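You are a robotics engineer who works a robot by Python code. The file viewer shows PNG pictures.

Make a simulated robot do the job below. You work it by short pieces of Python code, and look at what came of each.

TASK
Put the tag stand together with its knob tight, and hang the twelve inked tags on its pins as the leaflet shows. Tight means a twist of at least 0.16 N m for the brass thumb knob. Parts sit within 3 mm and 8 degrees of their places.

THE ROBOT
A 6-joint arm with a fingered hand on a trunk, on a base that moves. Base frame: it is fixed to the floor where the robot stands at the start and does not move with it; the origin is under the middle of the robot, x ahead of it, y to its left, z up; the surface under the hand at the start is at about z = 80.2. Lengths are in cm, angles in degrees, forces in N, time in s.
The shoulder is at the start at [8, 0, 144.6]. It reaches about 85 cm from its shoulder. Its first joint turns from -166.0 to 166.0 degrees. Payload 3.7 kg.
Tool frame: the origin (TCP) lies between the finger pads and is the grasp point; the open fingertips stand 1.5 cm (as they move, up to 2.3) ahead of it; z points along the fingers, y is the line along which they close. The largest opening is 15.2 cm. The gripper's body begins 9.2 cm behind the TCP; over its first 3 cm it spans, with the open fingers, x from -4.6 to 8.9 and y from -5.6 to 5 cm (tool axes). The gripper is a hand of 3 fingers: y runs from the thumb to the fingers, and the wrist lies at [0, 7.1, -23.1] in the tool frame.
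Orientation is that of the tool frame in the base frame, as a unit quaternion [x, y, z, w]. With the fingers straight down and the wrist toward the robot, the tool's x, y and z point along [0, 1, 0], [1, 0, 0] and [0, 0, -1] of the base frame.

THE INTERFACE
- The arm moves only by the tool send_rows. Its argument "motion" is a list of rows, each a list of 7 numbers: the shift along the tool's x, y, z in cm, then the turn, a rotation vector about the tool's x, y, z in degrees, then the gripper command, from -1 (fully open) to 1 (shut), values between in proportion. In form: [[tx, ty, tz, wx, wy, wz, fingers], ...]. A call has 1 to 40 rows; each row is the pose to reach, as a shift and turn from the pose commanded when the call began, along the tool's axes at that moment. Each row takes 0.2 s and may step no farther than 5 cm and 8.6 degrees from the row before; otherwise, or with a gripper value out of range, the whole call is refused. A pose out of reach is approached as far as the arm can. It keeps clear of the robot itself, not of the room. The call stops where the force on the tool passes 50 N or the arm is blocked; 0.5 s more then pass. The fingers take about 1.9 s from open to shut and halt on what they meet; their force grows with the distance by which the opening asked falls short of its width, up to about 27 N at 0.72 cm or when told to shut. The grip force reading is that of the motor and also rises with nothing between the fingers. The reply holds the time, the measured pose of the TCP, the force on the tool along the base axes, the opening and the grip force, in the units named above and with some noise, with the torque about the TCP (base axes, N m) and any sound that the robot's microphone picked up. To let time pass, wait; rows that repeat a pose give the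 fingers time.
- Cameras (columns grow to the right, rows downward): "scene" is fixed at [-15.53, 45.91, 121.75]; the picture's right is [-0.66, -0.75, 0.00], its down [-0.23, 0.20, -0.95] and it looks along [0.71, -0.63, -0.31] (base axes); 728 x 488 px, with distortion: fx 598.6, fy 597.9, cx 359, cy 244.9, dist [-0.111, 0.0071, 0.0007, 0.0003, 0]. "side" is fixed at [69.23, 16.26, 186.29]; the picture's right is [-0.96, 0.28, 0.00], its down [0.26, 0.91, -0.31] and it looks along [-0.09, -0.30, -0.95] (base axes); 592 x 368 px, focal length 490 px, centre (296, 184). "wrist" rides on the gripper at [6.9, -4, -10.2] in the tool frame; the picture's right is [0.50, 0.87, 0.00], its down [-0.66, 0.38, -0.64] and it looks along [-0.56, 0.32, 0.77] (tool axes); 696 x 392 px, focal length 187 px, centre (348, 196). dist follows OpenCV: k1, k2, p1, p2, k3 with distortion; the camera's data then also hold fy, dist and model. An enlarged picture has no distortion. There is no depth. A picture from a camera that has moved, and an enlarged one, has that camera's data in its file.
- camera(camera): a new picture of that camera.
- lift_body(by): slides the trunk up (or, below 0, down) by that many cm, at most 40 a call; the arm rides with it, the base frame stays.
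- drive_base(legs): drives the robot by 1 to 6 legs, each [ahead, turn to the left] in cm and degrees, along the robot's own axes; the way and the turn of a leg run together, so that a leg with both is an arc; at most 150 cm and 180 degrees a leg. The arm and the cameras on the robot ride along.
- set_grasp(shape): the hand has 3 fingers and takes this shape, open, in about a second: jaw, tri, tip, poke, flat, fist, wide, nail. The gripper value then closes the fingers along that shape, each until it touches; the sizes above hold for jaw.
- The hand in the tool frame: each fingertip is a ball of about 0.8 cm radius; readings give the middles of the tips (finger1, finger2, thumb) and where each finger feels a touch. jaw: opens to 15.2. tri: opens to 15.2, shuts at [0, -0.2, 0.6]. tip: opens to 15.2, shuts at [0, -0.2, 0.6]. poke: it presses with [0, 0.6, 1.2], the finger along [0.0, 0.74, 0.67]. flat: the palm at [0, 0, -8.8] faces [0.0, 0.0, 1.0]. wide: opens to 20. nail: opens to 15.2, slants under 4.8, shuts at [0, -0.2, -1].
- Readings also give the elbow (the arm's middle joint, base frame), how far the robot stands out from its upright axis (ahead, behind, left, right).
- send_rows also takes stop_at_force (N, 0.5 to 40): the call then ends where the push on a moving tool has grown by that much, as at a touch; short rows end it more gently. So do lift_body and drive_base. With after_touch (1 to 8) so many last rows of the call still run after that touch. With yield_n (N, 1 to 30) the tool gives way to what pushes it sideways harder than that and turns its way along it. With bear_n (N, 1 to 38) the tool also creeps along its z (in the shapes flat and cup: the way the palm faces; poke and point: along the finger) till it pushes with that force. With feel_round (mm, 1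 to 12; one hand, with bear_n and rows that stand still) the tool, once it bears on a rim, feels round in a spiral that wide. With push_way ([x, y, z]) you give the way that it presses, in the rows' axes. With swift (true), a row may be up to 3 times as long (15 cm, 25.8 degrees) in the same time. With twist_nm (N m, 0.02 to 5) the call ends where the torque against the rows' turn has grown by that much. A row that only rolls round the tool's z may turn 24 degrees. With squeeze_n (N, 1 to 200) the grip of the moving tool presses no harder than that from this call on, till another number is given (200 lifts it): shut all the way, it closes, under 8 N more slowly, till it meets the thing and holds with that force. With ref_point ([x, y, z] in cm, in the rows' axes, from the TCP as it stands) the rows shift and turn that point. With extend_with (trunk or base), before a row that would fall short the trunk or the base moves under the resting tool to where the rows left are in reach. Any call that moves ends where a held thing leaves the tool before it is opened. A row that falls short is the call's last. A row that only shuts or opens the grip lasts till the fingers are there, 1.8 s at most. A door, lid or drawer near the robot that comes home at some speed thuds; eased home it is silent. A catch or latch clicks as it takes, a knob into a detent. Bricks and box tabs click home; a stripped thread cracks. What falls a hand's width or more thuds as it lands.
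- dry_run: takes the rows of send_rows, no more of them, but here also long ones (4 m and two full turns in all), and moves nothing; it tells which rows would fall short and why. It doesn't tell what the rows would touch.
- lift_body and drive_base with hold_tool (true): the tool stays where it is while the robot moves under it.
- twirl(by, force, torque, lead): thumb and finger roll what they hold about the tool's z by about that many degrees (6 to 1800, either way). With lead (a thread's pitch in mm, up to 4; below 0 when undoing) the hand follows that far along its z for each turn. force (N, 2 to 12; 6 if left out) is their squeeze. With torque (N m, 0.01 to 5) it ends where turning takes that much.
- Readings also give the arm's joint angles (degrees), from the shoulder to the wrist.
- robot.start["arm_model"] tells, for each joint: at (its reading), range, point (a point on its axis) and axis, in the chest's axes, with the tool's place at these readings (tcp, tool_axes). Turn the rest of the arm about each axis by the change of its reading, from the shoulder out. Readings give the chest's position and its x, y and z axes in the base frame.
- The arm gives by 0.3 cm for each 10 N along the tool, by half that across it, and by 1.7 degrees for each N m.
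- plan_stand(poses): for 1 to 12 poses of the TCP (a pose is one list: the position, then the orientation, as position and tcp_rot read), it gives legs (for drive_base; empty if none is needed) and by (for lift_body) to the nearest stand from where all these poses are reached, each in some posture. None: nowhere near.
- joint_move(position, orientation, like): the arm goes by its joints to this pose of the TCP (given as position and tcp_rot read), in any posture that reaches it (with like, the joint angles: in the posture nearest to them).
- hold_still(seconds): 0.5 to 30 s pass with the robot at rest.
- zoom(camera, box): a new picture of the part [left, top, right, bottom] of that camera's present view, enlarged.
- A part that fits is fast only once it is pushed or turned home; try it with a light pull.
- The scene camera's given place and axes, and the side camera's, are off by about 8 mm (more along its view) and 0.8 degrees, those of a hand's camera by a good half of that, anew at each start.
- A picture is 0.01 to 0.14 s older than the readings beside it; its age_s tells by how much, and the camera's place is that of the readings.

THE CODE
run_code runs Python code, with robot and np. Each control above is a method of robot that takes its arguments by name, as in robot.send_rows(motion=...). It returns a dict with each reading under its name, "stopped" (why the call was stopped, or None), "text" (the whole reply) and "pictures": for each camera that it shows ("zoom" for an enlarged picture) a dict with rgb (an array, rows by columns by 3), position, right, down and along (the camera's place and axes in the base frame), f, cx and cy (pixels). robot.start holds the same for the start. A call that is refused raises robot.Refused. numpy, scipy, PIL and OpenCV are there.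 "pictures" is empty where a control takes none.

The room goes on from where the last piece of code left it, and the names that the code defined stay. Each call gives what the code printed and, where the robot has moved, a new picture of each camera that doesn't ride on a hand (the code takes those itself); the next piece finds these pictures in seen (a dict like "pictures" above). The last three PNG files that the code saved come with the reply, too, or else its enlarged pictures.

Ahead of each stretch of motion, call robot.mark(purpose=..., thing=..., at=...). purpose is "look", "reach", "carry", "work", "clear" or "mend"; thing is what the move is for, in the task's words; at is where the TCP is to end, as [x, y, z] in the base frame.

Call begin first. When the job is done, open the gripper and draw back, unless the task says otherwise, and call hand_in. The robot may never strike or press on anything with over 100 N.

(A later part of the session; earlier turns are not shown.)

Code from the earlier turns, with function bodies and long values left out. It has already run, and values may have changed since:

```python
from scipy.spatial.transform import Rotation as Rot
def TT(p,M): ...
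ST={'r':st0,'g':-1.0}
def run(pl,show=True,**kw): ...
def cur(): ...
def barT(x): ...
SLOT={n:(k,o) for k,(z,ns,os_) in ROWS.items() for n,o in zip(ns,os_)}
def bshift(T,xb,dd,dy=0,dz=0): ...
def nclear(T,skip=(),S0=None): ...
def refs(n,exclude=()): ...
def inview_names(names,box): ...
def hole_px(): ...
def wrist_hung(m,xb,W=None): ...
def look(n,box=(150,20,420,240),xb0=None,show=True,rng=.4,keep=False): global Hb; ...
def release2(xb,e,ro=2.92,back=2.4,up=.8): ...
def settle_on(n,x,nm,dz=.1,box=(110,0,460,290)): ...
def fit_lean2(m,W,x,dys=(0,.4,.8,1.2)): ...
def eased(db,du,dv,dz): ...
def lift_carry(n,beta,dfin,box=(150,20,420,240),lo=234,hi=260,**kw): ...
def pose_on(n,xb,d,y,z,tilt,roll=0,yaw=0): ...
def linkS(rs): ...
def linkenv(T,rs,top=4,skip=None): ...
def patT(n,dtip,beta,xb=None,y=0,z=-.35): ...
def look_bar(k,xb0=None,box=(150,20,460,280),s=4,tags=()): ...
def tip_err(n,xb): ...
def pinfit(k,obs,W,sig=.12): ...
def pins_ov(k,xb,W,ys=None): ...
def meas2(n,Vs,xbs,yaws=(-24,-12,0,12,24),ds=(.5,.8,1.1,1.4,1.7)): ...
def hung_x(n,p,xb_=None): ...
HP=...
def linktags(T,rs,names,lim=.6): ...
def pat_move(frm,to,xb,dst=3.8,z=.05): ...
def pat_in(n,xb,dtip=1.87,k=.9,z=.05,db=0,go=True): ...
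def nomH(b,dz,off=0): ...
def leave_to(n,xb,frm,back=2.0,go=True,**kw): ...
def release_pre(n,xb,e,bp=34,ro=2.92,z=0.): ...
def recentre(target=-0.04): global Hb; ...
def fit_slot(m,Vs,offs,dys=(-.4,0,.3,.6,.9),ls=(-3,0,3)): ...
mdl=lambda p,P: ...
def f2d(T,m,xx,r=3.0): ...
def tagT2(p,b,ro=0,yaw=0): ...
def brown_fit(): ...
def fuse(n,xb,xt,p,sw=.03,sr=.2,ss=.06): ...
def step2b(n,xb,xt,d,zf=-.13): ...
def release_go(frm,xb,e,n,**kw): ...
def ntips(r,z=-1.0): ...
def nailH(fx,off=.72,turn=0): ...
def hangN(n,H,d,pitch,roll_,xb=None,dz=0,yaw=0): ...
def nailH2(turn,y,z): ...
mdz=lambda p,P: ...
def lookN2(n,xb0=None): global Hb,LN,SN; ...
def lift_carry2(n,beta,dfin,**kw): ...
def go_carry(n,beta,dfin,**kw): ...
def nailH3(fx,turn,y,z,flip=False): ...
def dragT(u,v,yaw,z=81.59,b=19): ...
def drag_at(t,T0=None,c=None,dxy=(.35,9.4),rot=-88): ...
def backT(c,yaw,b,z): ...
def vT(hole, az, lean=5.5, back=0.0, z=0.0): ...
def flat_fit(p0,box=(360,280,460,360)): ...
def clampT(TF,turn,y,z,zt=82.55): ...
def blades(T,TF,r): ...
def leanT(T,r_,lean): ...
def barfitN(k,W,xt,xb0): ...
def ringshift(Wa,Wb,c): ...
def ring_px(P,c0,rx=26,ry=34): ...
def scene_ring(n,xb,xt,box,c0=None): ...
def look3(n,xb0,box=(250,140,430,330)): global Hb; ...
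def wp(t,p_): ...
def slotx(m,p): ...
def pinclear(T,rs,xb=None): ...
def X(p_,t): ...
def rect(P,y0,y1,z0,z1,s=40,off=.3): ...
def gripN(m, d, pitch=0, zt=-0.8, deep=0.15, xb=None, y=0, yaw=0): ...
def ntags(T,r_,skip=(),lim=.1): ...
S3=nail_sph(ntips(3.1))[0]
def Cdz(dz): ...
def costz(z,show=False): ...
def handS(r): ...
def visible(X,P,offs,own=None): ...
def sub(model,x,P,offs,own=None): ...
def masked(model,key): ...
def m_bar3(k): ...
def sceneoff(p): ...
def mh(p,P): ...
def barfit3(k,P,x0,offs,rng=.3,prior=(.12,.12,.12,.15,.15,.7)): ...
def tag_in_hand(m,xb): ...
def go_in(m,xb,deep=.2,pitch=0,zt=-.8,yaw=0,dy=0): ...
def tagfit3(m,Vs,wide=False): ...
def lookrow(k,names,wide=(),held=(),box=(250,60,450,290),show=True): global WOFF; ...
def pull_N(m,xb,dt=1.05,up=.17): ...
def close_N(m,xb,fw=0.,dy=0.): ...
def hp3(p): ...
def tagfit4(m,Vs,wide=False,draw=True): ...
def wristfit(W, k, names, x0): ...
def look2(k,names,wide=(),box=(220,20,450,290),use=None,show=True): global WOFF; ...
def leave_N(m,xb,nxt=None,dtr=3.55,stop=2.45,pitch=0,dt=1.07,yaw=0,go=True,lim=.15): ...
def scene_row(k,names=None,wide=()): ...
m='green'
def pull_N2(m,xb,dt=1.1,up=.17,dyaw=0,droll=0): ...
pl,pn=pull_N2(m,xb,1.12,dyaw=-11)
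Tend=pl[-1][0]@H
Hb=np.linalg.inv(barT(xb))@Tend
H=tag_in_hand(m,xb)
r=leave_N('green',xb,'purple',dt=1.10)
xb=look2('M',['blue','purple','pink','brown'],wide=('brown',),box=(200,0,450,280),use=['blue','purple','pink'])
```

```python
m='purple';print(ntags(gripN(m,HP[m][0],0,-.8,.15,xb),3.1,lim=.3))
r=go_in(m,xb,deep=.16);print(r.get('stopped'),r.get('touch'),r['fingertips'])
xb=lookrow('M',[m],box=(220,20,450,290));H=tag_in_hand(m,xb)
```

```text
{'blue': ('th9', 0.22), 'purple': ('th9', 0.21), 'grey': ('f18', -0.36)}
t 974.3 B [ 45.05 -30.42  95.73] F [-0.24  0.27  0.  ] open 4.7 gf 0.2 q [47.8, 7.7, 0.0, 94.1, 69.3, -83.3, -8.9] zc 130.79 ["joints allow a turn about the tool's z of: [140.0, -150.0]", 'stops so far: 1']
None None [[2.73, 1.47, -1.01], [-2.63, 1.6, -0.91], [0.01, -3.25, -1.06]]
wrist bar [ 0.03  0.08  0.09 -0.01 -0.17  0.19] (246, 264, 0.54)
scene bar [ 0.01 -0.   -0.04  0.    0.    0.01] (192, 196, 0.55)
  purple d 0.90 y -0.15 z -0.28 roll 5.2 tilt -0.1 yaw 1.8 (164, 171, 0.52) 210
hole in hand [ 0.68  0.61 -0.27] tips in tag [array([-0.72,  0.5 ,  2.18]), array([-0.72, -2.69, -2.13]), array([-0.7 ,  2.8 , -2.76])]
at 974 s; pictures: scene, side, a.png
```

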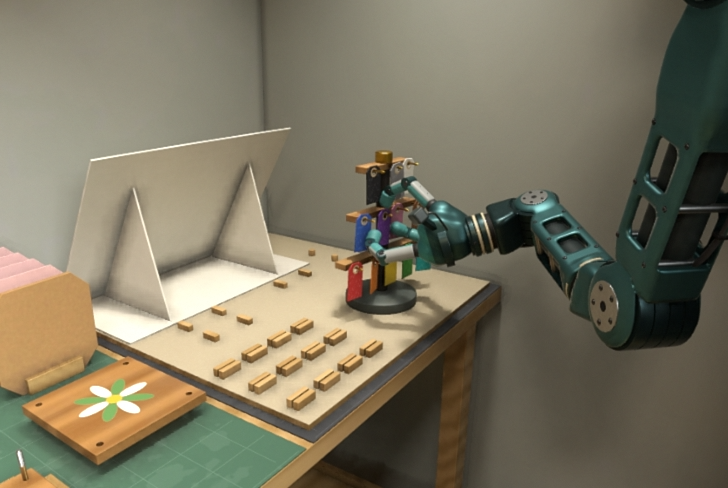

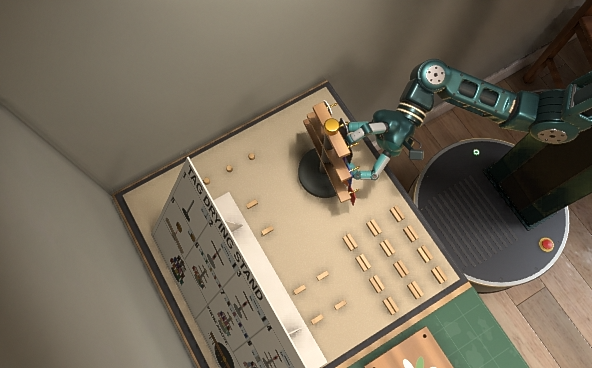

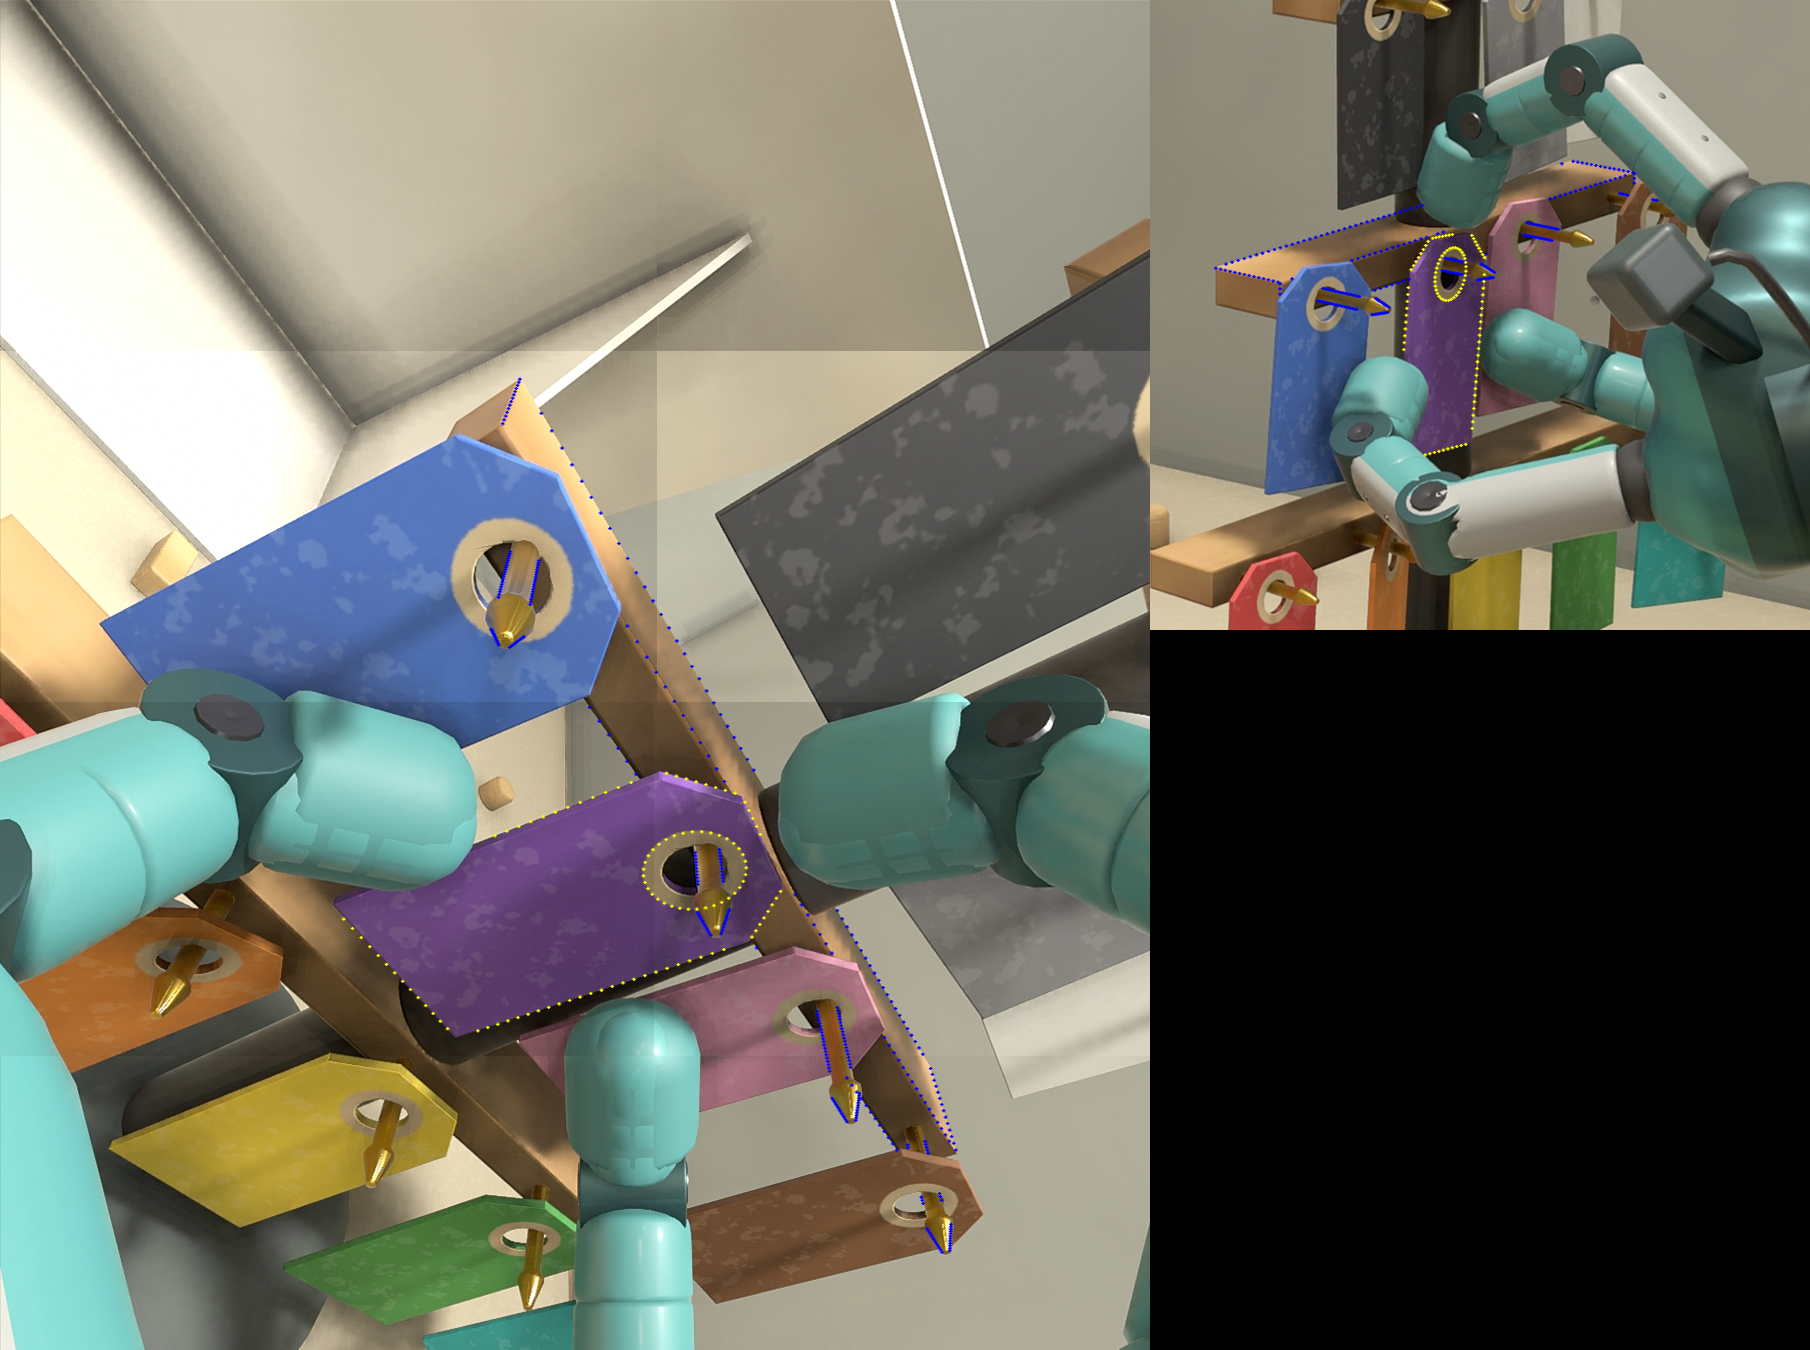

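```python
ok=close_N(m,xb,.0,-.05);HP[m]=HP[m]*[1,.7,1,.7,0,.9]-[.15,0,0,0,0,0]
xb=lookrow('M',[m],held=(m,),box=(220,20,450,290));H=tag_in_hand(m,xb)
t=ST['r'].get('touch')
if t and t[1] is not None and t[2] is not None:
    pl,pn=pull_N2(m,xb,1.52,droll=-HP[m][3]*.5);r=run(pl,stop_at_force=3);print(r.get('touch'));HP[m]=pn
    xb=lookrow('M',[m],held=(m,),box=(220,20,450,290));H=tag_in_hand(m,xb)
```

```text
t 975.7 B [ 45.08 -30.41  95.8 ] F [0.32 0.02 0.7 ] open 3.28 gf 3.3 q [47.8, 7.7, 0.0, 94.2, 69.3, -83.3, -8.8] zc 130.79 ['mean force: [-0.1, 0.09, 0.42]', 'touch: [[1.94, 0.47, -0.17], [-1.81, 0.72, -0.27], [-0.35, -2.14, -0.38]]', "joints allow a turn about the tool's z of: [140.0, -150.0]", 'stops so far: 1']
[[1.94, 0.47, -0.17], [-1.81, 0.72, -0.27], [-0.35, -2.14, -0.38]] [[2.14, 1.21, -1.0], [-1.95, 1.19, -1.08], [0.07, -2.62, -0.98]]
wrist bar [-0.04 -0.08  0.07 -0.1  -0.27 -0.03] (241, 249, 0.61)
scene bar [ 0.01  0.01 -0.05  0.    0.    0.05] (178, 183, 0.59)
  purple d 0.75 y -0.07 z -0.26 roll 4.1 tilt 2.4 yaw 1.3 (116, 120, 0.41) 147
hole in hand [ 0.66  0.49 -0.11] tips in tag [array([-0.95,  0.25,  1.59]), array([-0.94, -2.02, -1.81]), array([-0.75,  2.26, -2.26])]
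t 977.2 B [ 44.27 -30.29  96.09] F [0.75 0.11 0.5 ] open 3.23 gf 3.2 q [48.5, 6.6, 0.0, 96.3, 68.3, -84.0, -9.4] zc 130.79 ['touch: [[1.94, 0.56, -0.19], [-1.76, 0.69, -0.32], [-0.35, -2.11, -0.35]]', "joints allow a turn about the tool's z of: [140.0, -140.0]", 'stops so far: 1']
[[1.94, 0.56, -0.19], [-1.76, 0.69, -0.32], [-0.35, -2.11, -0.35]]
wrist bar [ 0.03 -0.1   0.07 -0.05 -0.25  0.03] (212, 228, 0.57)
scene bar [ 0.01  0.   -0.04  0.    0.    0.01] (210, 220, 0.55)
  purple d 1.53 y 0.04 z -0.17 roll 1.6 tilt 2.0 yaw 1.1 (128, 129, 0.46) 146
hole in hand [ 0.66  0.46 -0.11] tips in tag [array([-0.94,  0.21,  1.62]), array([-0.95, -2.02, -1.81]), array([-0.76,  2.27, -2.21])]
at 977 s; pictures: scene, side, a.png
```

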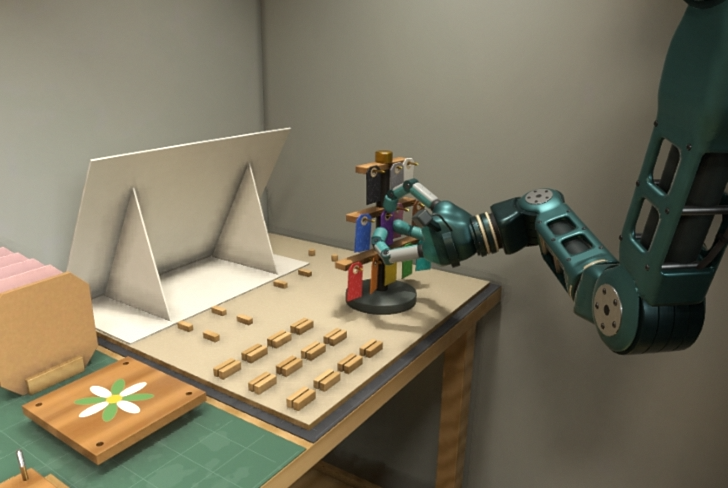

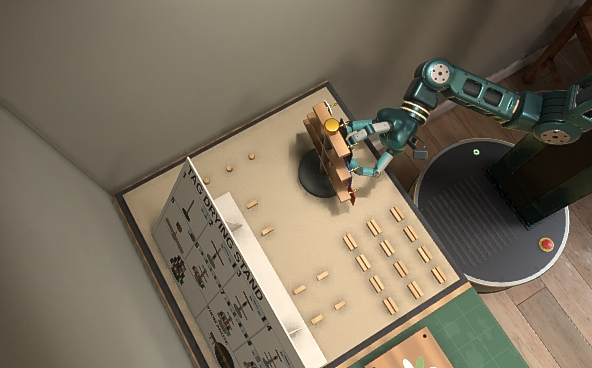

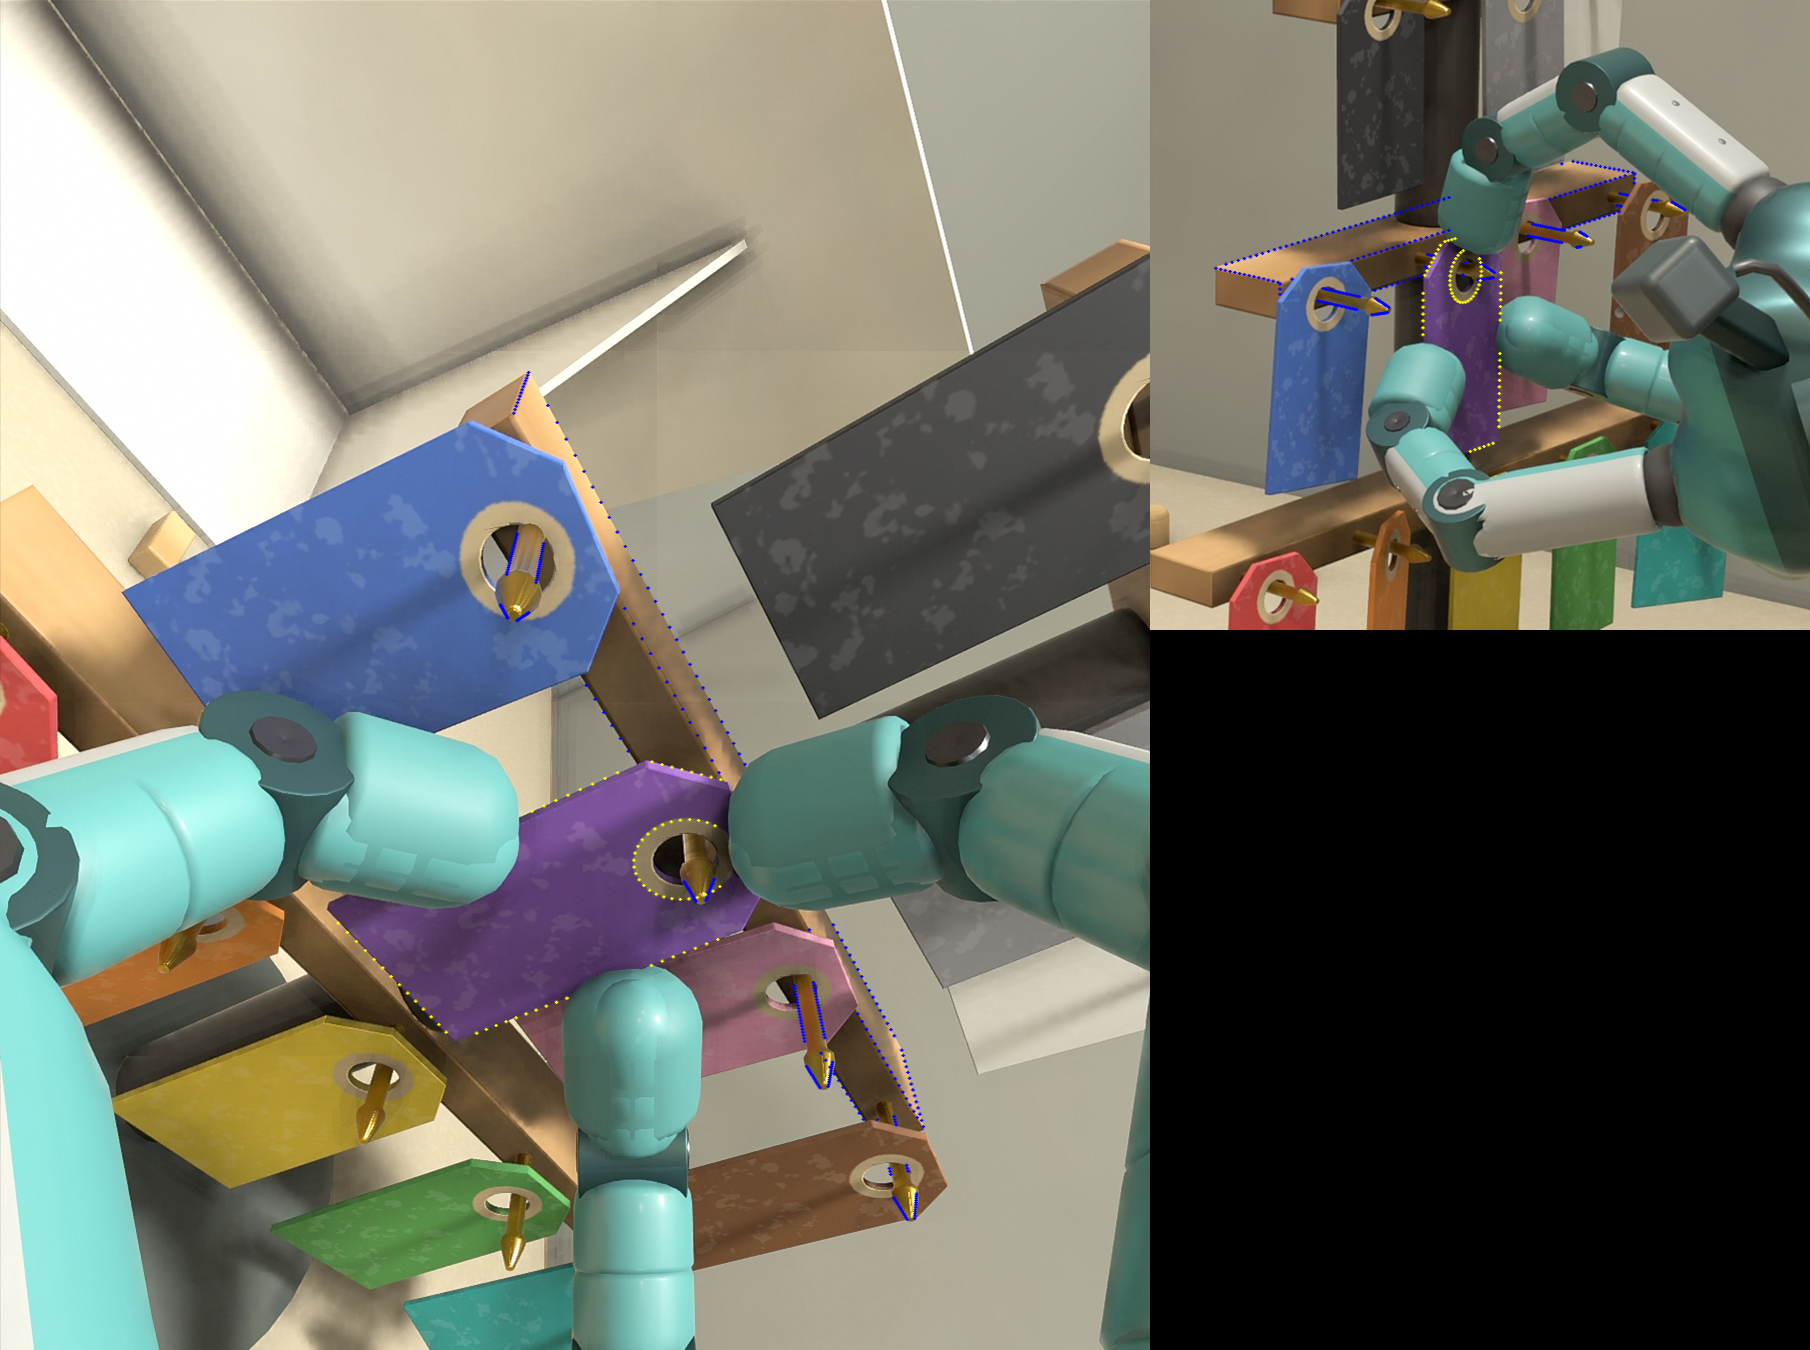

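```python
r=leave_N('purple',xb,'blue',dt=1.55,dtr=3.6,yaw=-3)
xb=look2('M',['blue','purple','pink'],box=(200,20,450,300))
```

```text
[(1.72, 'pM2'), (2.08, 'pM3'), (1.93, 'pM3'), (1.72, 'pM3'), (1.35, 'pM3'), (1.35, 'pM3')] [1.83, 2.01, 2.1, 2.06, 1.51, 1.51]
rows 6 unreach [] clear [(9.3, 'column', 'arm', 3), (15.51, 'wall', 'wrist', 0), (17.97, 'table', 'wrist', 4), (19.41, 'pM2', 'wrist', 4)]
  qmin [ 43.  -3.  99.  67. -86. -10.] qmax [ 51.   4. 106.  69. -77.  -4.] maxstep [3. 3. 3. 1. 3. 2.]
t 979.5 B [ 43.08 -29.98  96.03] F [0.1  0.39 0.  ] open 4.74 gf 0.1 q [50.0, 5.1, 0.0, 98.2, 68.6, -85.5, -9.6] zc 130.79 ["joints allow a turn about the tool's z of: [140.0, -140.0]", 'stops so far: 1']
t 980.9 B [ 43.28 -25.99  95.69] F [ 0.27  0.24 -0.5 ] open 4.74 gf 0.0 q [43.0, -1.4, 0.0, 105.0, 66.6, -76.7, -4.7] zc 130.79 ["joints allow a turn about the tool's z of: [120.0, -200.0]", 'stops so far: 1']
scene [ 0.01  0.   -0.04  0.    0.    0.04] (161, 167, 0.48)
  blue   d 0.31 roll 4.7 yaw -5.8 (89, 89, 0.49) 101
  purple d 1.45 roll -0.5 yaw 1.0 (59, 59, 0.45) 74
  pink   d 0.16 roll 5.5 yaw 0.5 (56, 56, 0.38) 65
wrist [-0.01 -0.05  0.14 -0.04 -0.05 -0.07] (457, 478, 0.55)
at 981 s; pictures: scene, side, a.png
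```

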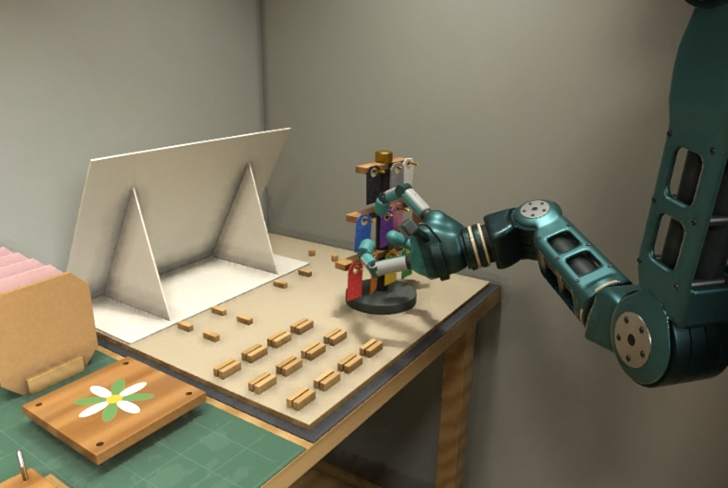

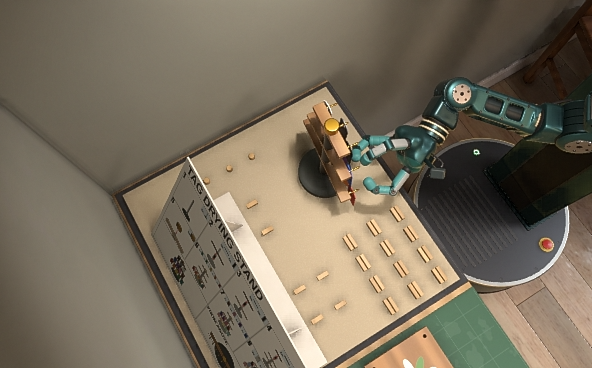

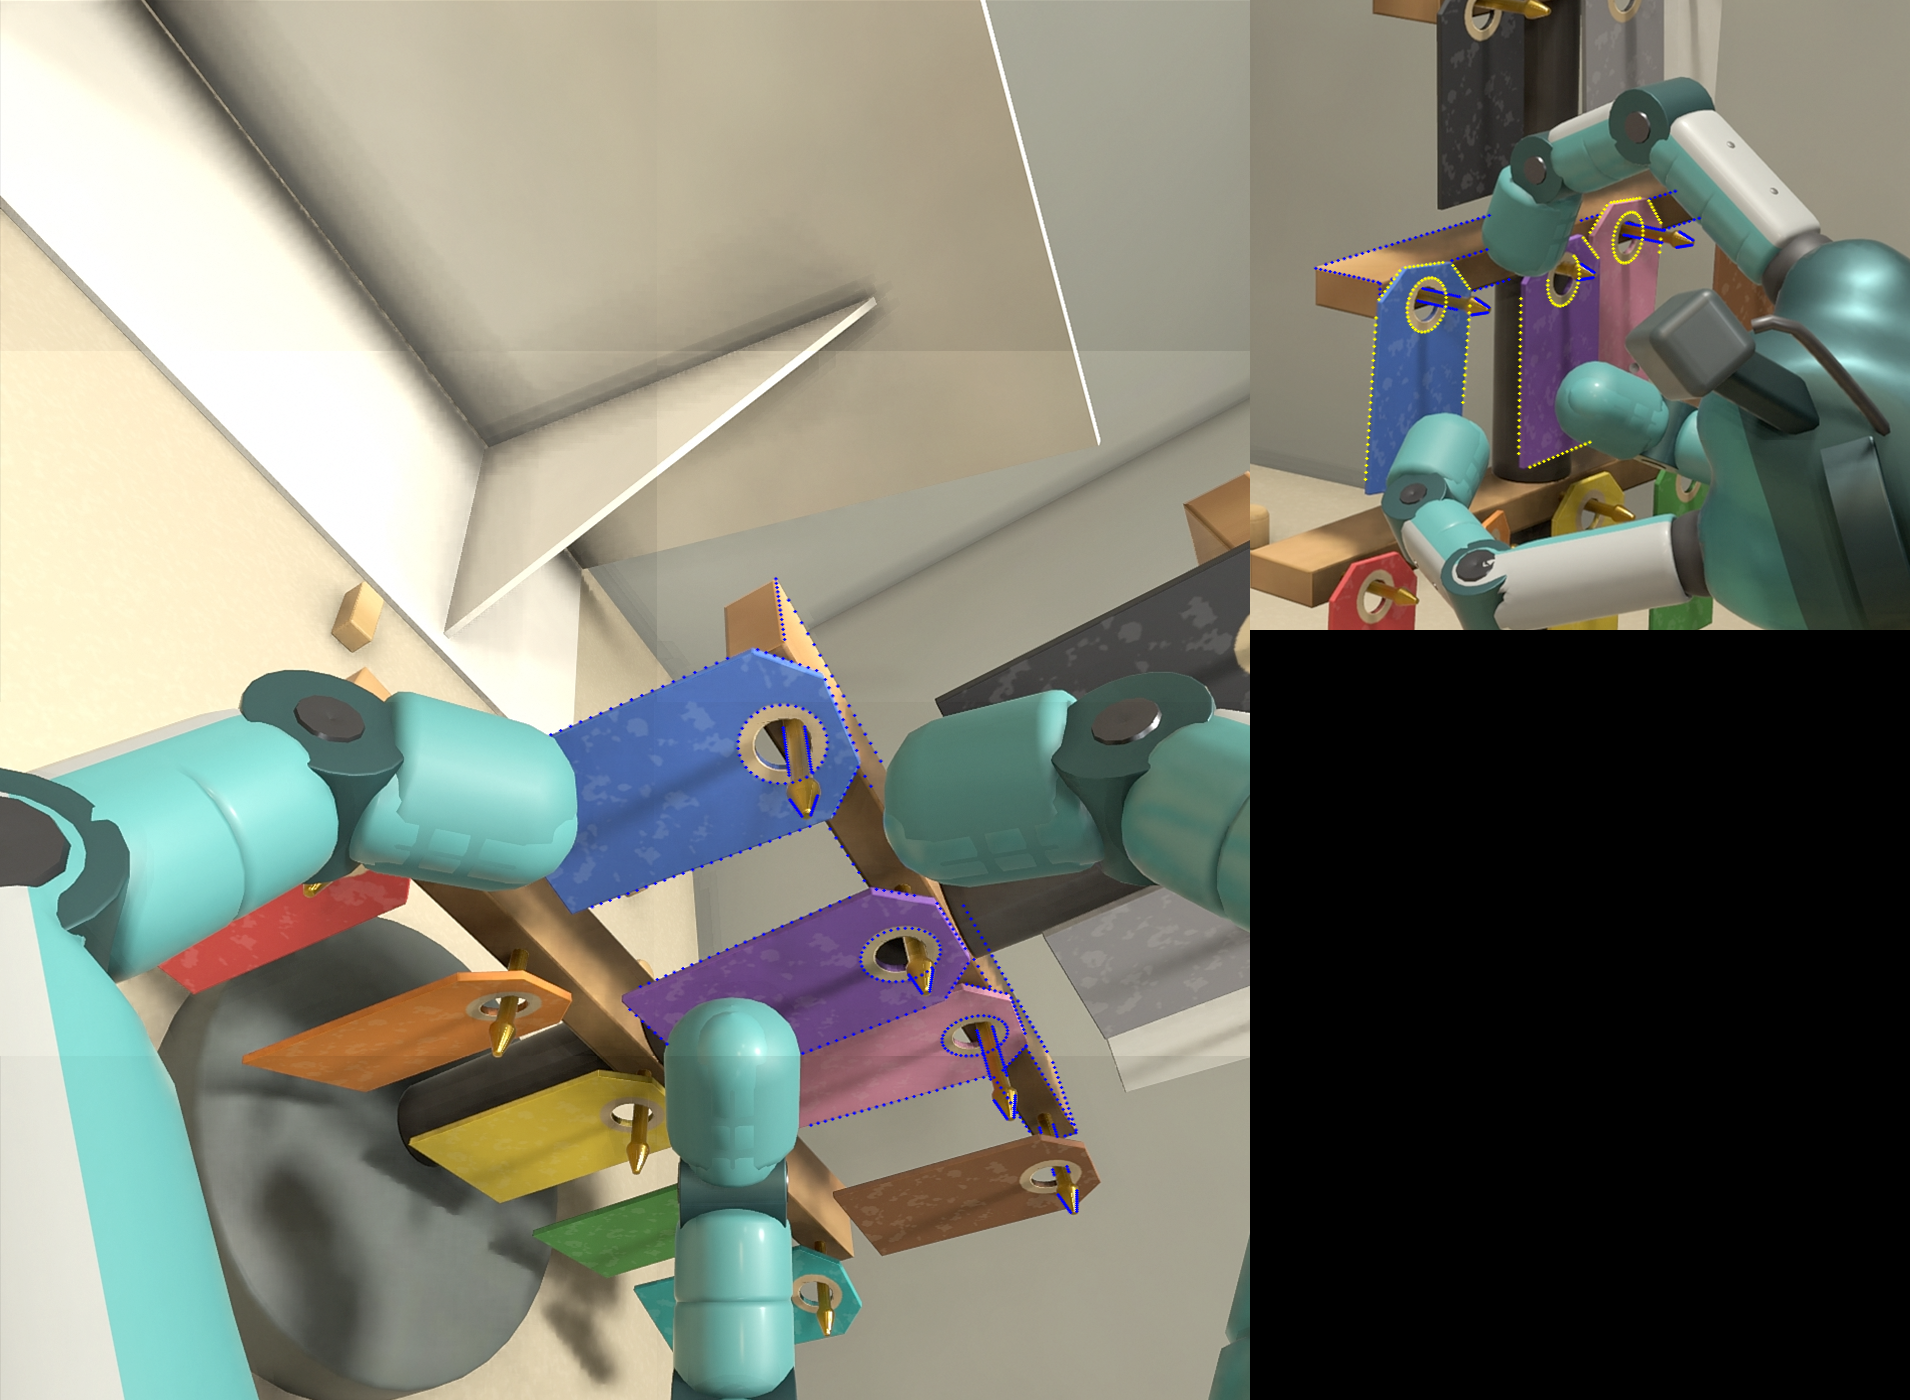

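```python
m='blue';T=gripN(m,HP[m][0],0,-.8,.15,xb,0,-3);print(ntags(T,3.1,lim=.3),nclear(T,tuple(SLOT),S3)[:2])
r=go_in(m,xb,deep=.15,yaw=-3,dy=-.05);print(r.get('stopped'),r.get('touch'),r['fingertips'])
HP['purple']=hp3([1.3,0,-30])
xb=lookrow('M',[m],box=(220,20,450,290));H=tag_in_hand(m,xb)
```

```text
{'purple': ('f28', -0.94), 'black': ('f19', 0.05)} [(0.98, 'pM3', 'f19'), (1.05, 'barM', 'f19')]
t 983.6 B [ 46.01 -26.09  95.87] F [0.05 0.19 0.7 ] open 4.74 gf 0.0 q [39.7, 2.1, 0.0, 101.6, 65.5, -73.8, -2.8] zc 130.79 ["joints allow a turn about the tool's z of: [120.0, -200.0]", 'stops so far: 1']
None None [[2.76, 1.53, -0.94], [-2.73, 1.61, -0.96], [0.02, -3.24, -1.0]]
wrist bar [ 0.04 -0.12  0.12  0.   -0.23  0.06] (262, 281, 0.59)
scene bar [-0.02 -0.02 -0.03  0.    0.    0.05] (86, 94, 0.57)
  blue   d 0.28 y -0.15 z -0.29 roll 5.1 tilt 0.4 yaw -5.9 (175, 178, 0.35) 216
hole in hand [ 0.52  0.48 -0.18] tips in tag [array([-0.77,  0.4 ,  2.44]), array([-0.65, -2.82, -2.  ]), array([-0.96,  2.72, -2.54])]
at 984 s; pictures: scene, side, a.png
```

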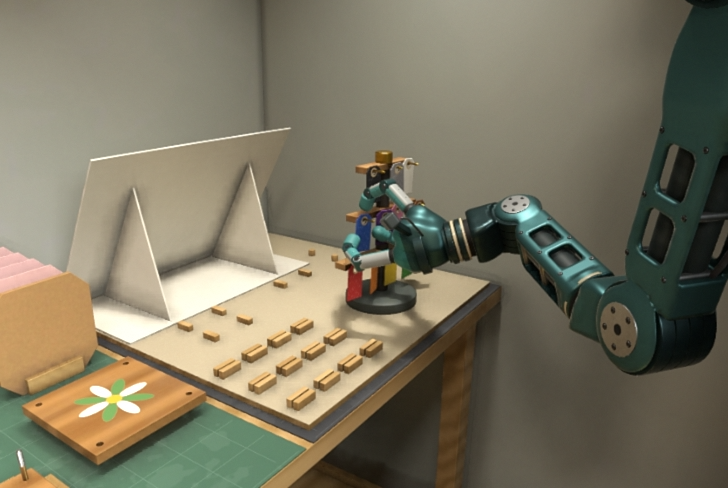

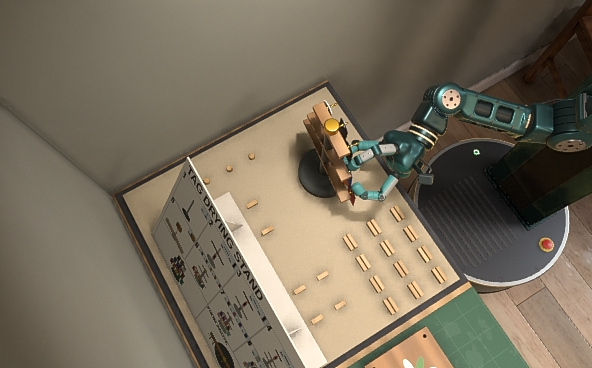

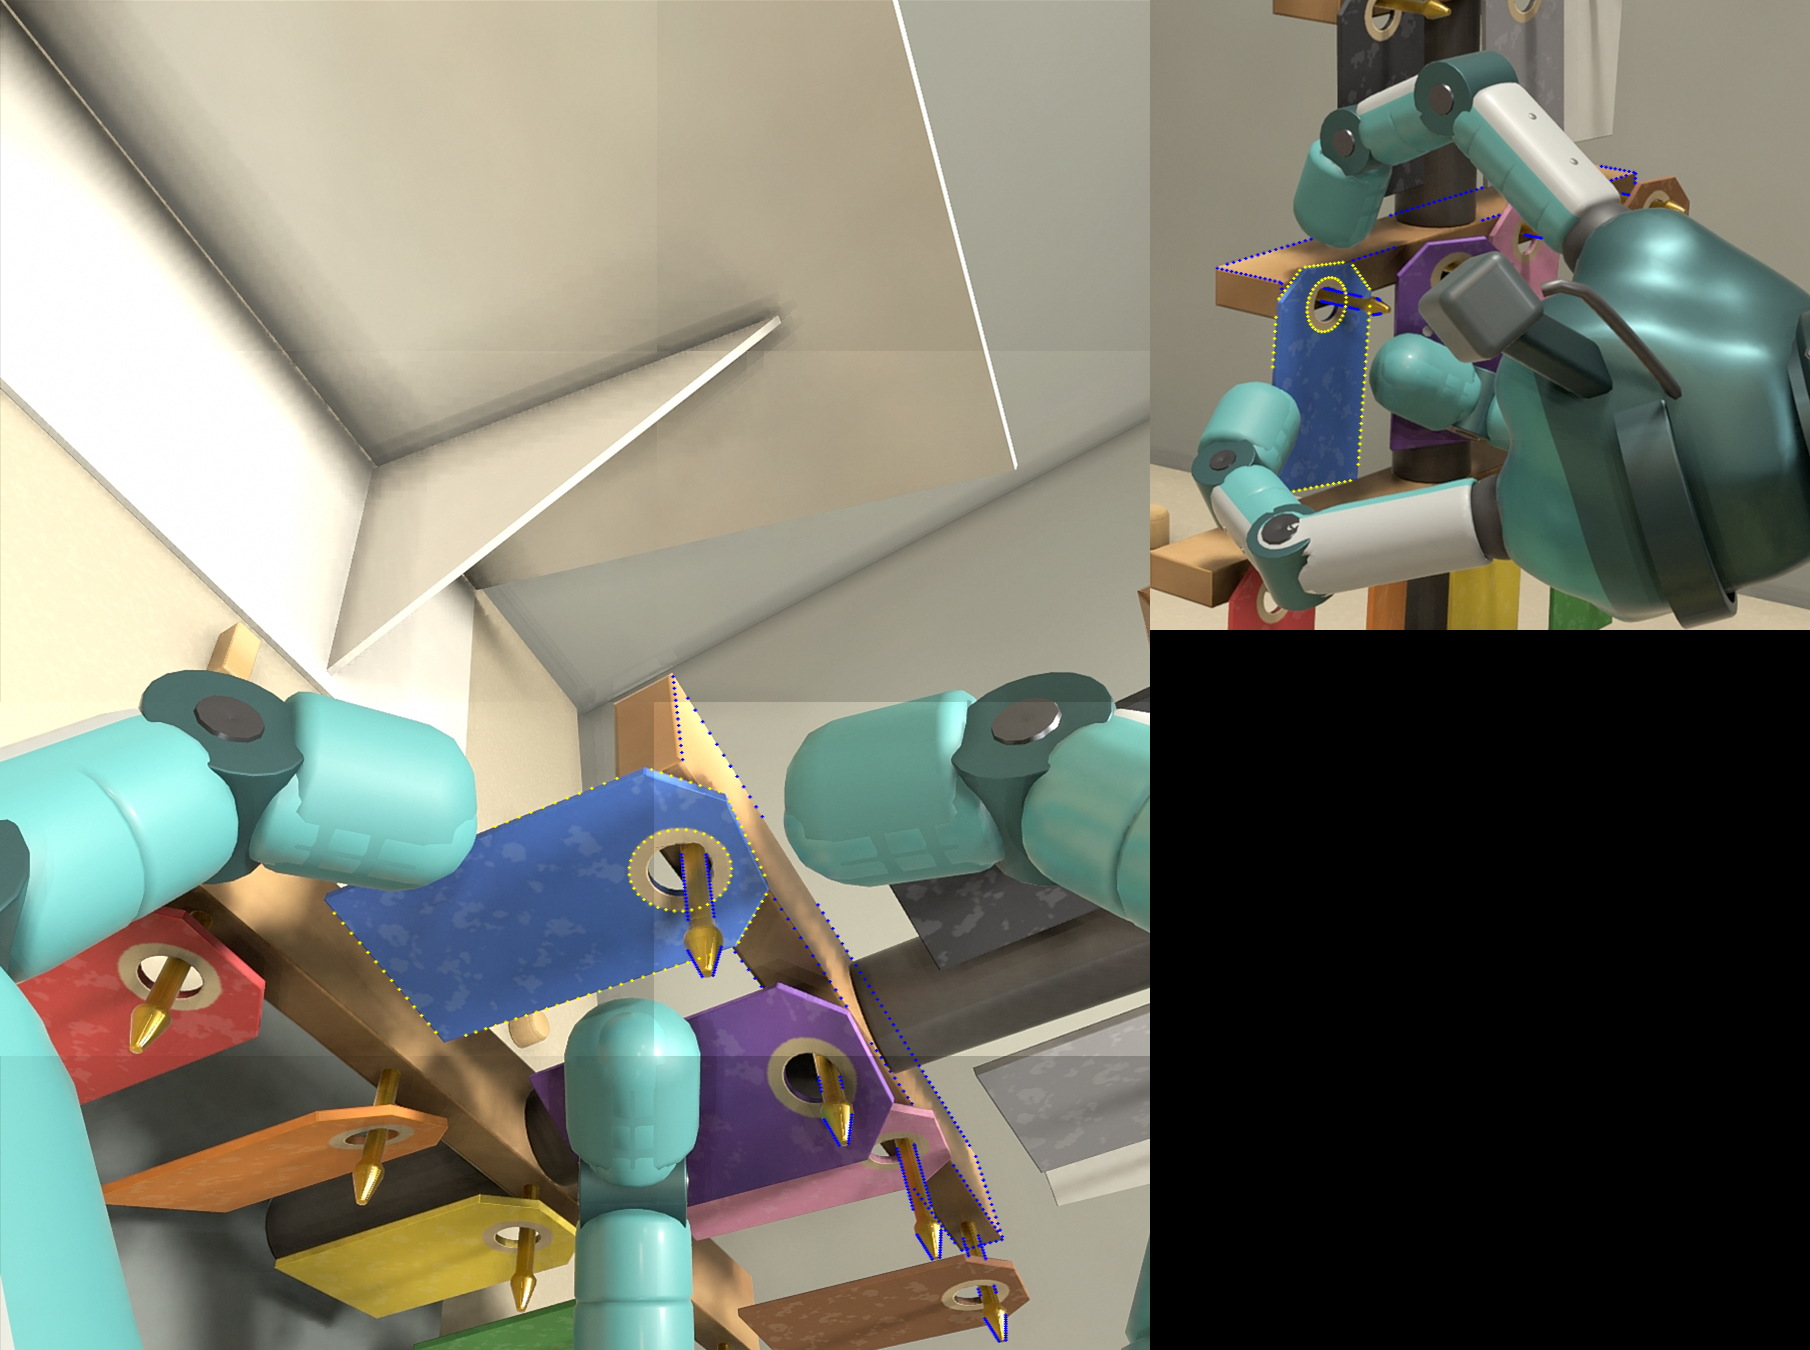

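```python
ok=close_N(m,xb,.1,0);HP[m]=HP[m]*[1,.7,1,.7,0,.6]-[.08,0,0,0,0,0]
xb=lookrow('M',[m],held=(m,),box=(220,20,450,290));H=tag_in_hand(m,xb)
t=ST['r'].get('touch')
if t and t[1] is not None and t[2] is not None:
    pl,pn=pull_N2(m,xb,1.1,droll=-HP[m][3]*.6,dyaw=float(np.clip(-HP[m][5],-6,6)));r=run(pl,stop_at_force=3);print(r.get('touch'));HP[m]=pn
    xb=lookrow('M',[m],held=(m,),box=(220,20,450,290));H=tag_in_hand(m,xb)
```

```text
t 985.1 B [ 46.03 -26.08  95.99] F [ 0.18 -0.88  0.6 ] open 3.22 gf 2.8 q [39.8, 2.1, 0.0, 101.8, 65.4, -73.9, -2.7] zc 130.79 ['mean force: [0.17, 0.18, 0.4]', 'touch: [[1.24, 1.03, -0.24], [-1.81, 0.62, -0.27], [-0.45, -2.18, -0.21]]', "joints allow a turn about the tool's z of: [120.0, -200.0]", 'stops so far: 1']
[[1.24, 1.03, -0.24], [-1.81, 0.62, -0.27], [-0.45, -2.18, -0.21]] [[1.92, 1.08, -1.09], [-2.13, 1.16, -0.96], [-0.02, -2.72, -0.98]]
wrist bar [-0.04 -0.05  0.   -0.06 -0.24 -0.21] (237, 248, 0.53)
scene bar [-0.01 -0.01 -0.05  0.    0.   -0.2 ] (90, 93, 0.48)
  blue   d 0.20 y -0.01 z -0.28 roll -0.4 tilt 1.3 yaw -4.0 (125, 127, 0.41) 154
hole in hand [ 0.51  0.26 -0.09] tips in tag [array([-1.03, -0.04,  1.61]), array([-0.8 , -2.1 , -1.87]), array([-0.9 ,  2.31, -1.95])]
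t 986.7 B [ 45.22 -25.91  96.21] F [ 0.07 -0.12 -0.7 ] open 3.19 gf 3.1 q [42.7, 3.1, 0.0, 100.6, 68.2, -80.0, -5.5] zc 130.79 ['touch: [[1.19, 1.13, -0.25], [-1.93, 0.76, -0.3], [-0.55, -2.25, -0.17]]', "joints allow a turn about the tool's z of: [130.0, -190.0]", 'stops so far: 1']
[[1.19, 1.13, -0.25], [-1.93, 0.76, -0.3], [-0.55, -2.25, -0.17]]
wrist bar [-0.07 -0.16  0.23 -0.04 -0.23 -0.23] (224, 234, 0.54)
scene bar [ 0.05  0.02 -0.04  0.    0.    0.37] (77, 85, 0.48)
  blue   d 1.07 y 0.11 z -0.17 roll -0.3 tilt 1.1 yaw 0.0 (122, 123, 0.48) 151
hole in hand [ 0.52  0.25 -0.08] tips in tag [array([-0.92, -0.08,  1.58]), array([-0.8 , -2.11, -1.88]), array([-0.91,  2.31, -1.94])]
at 987 s; pictures: scene, side, a.png
```

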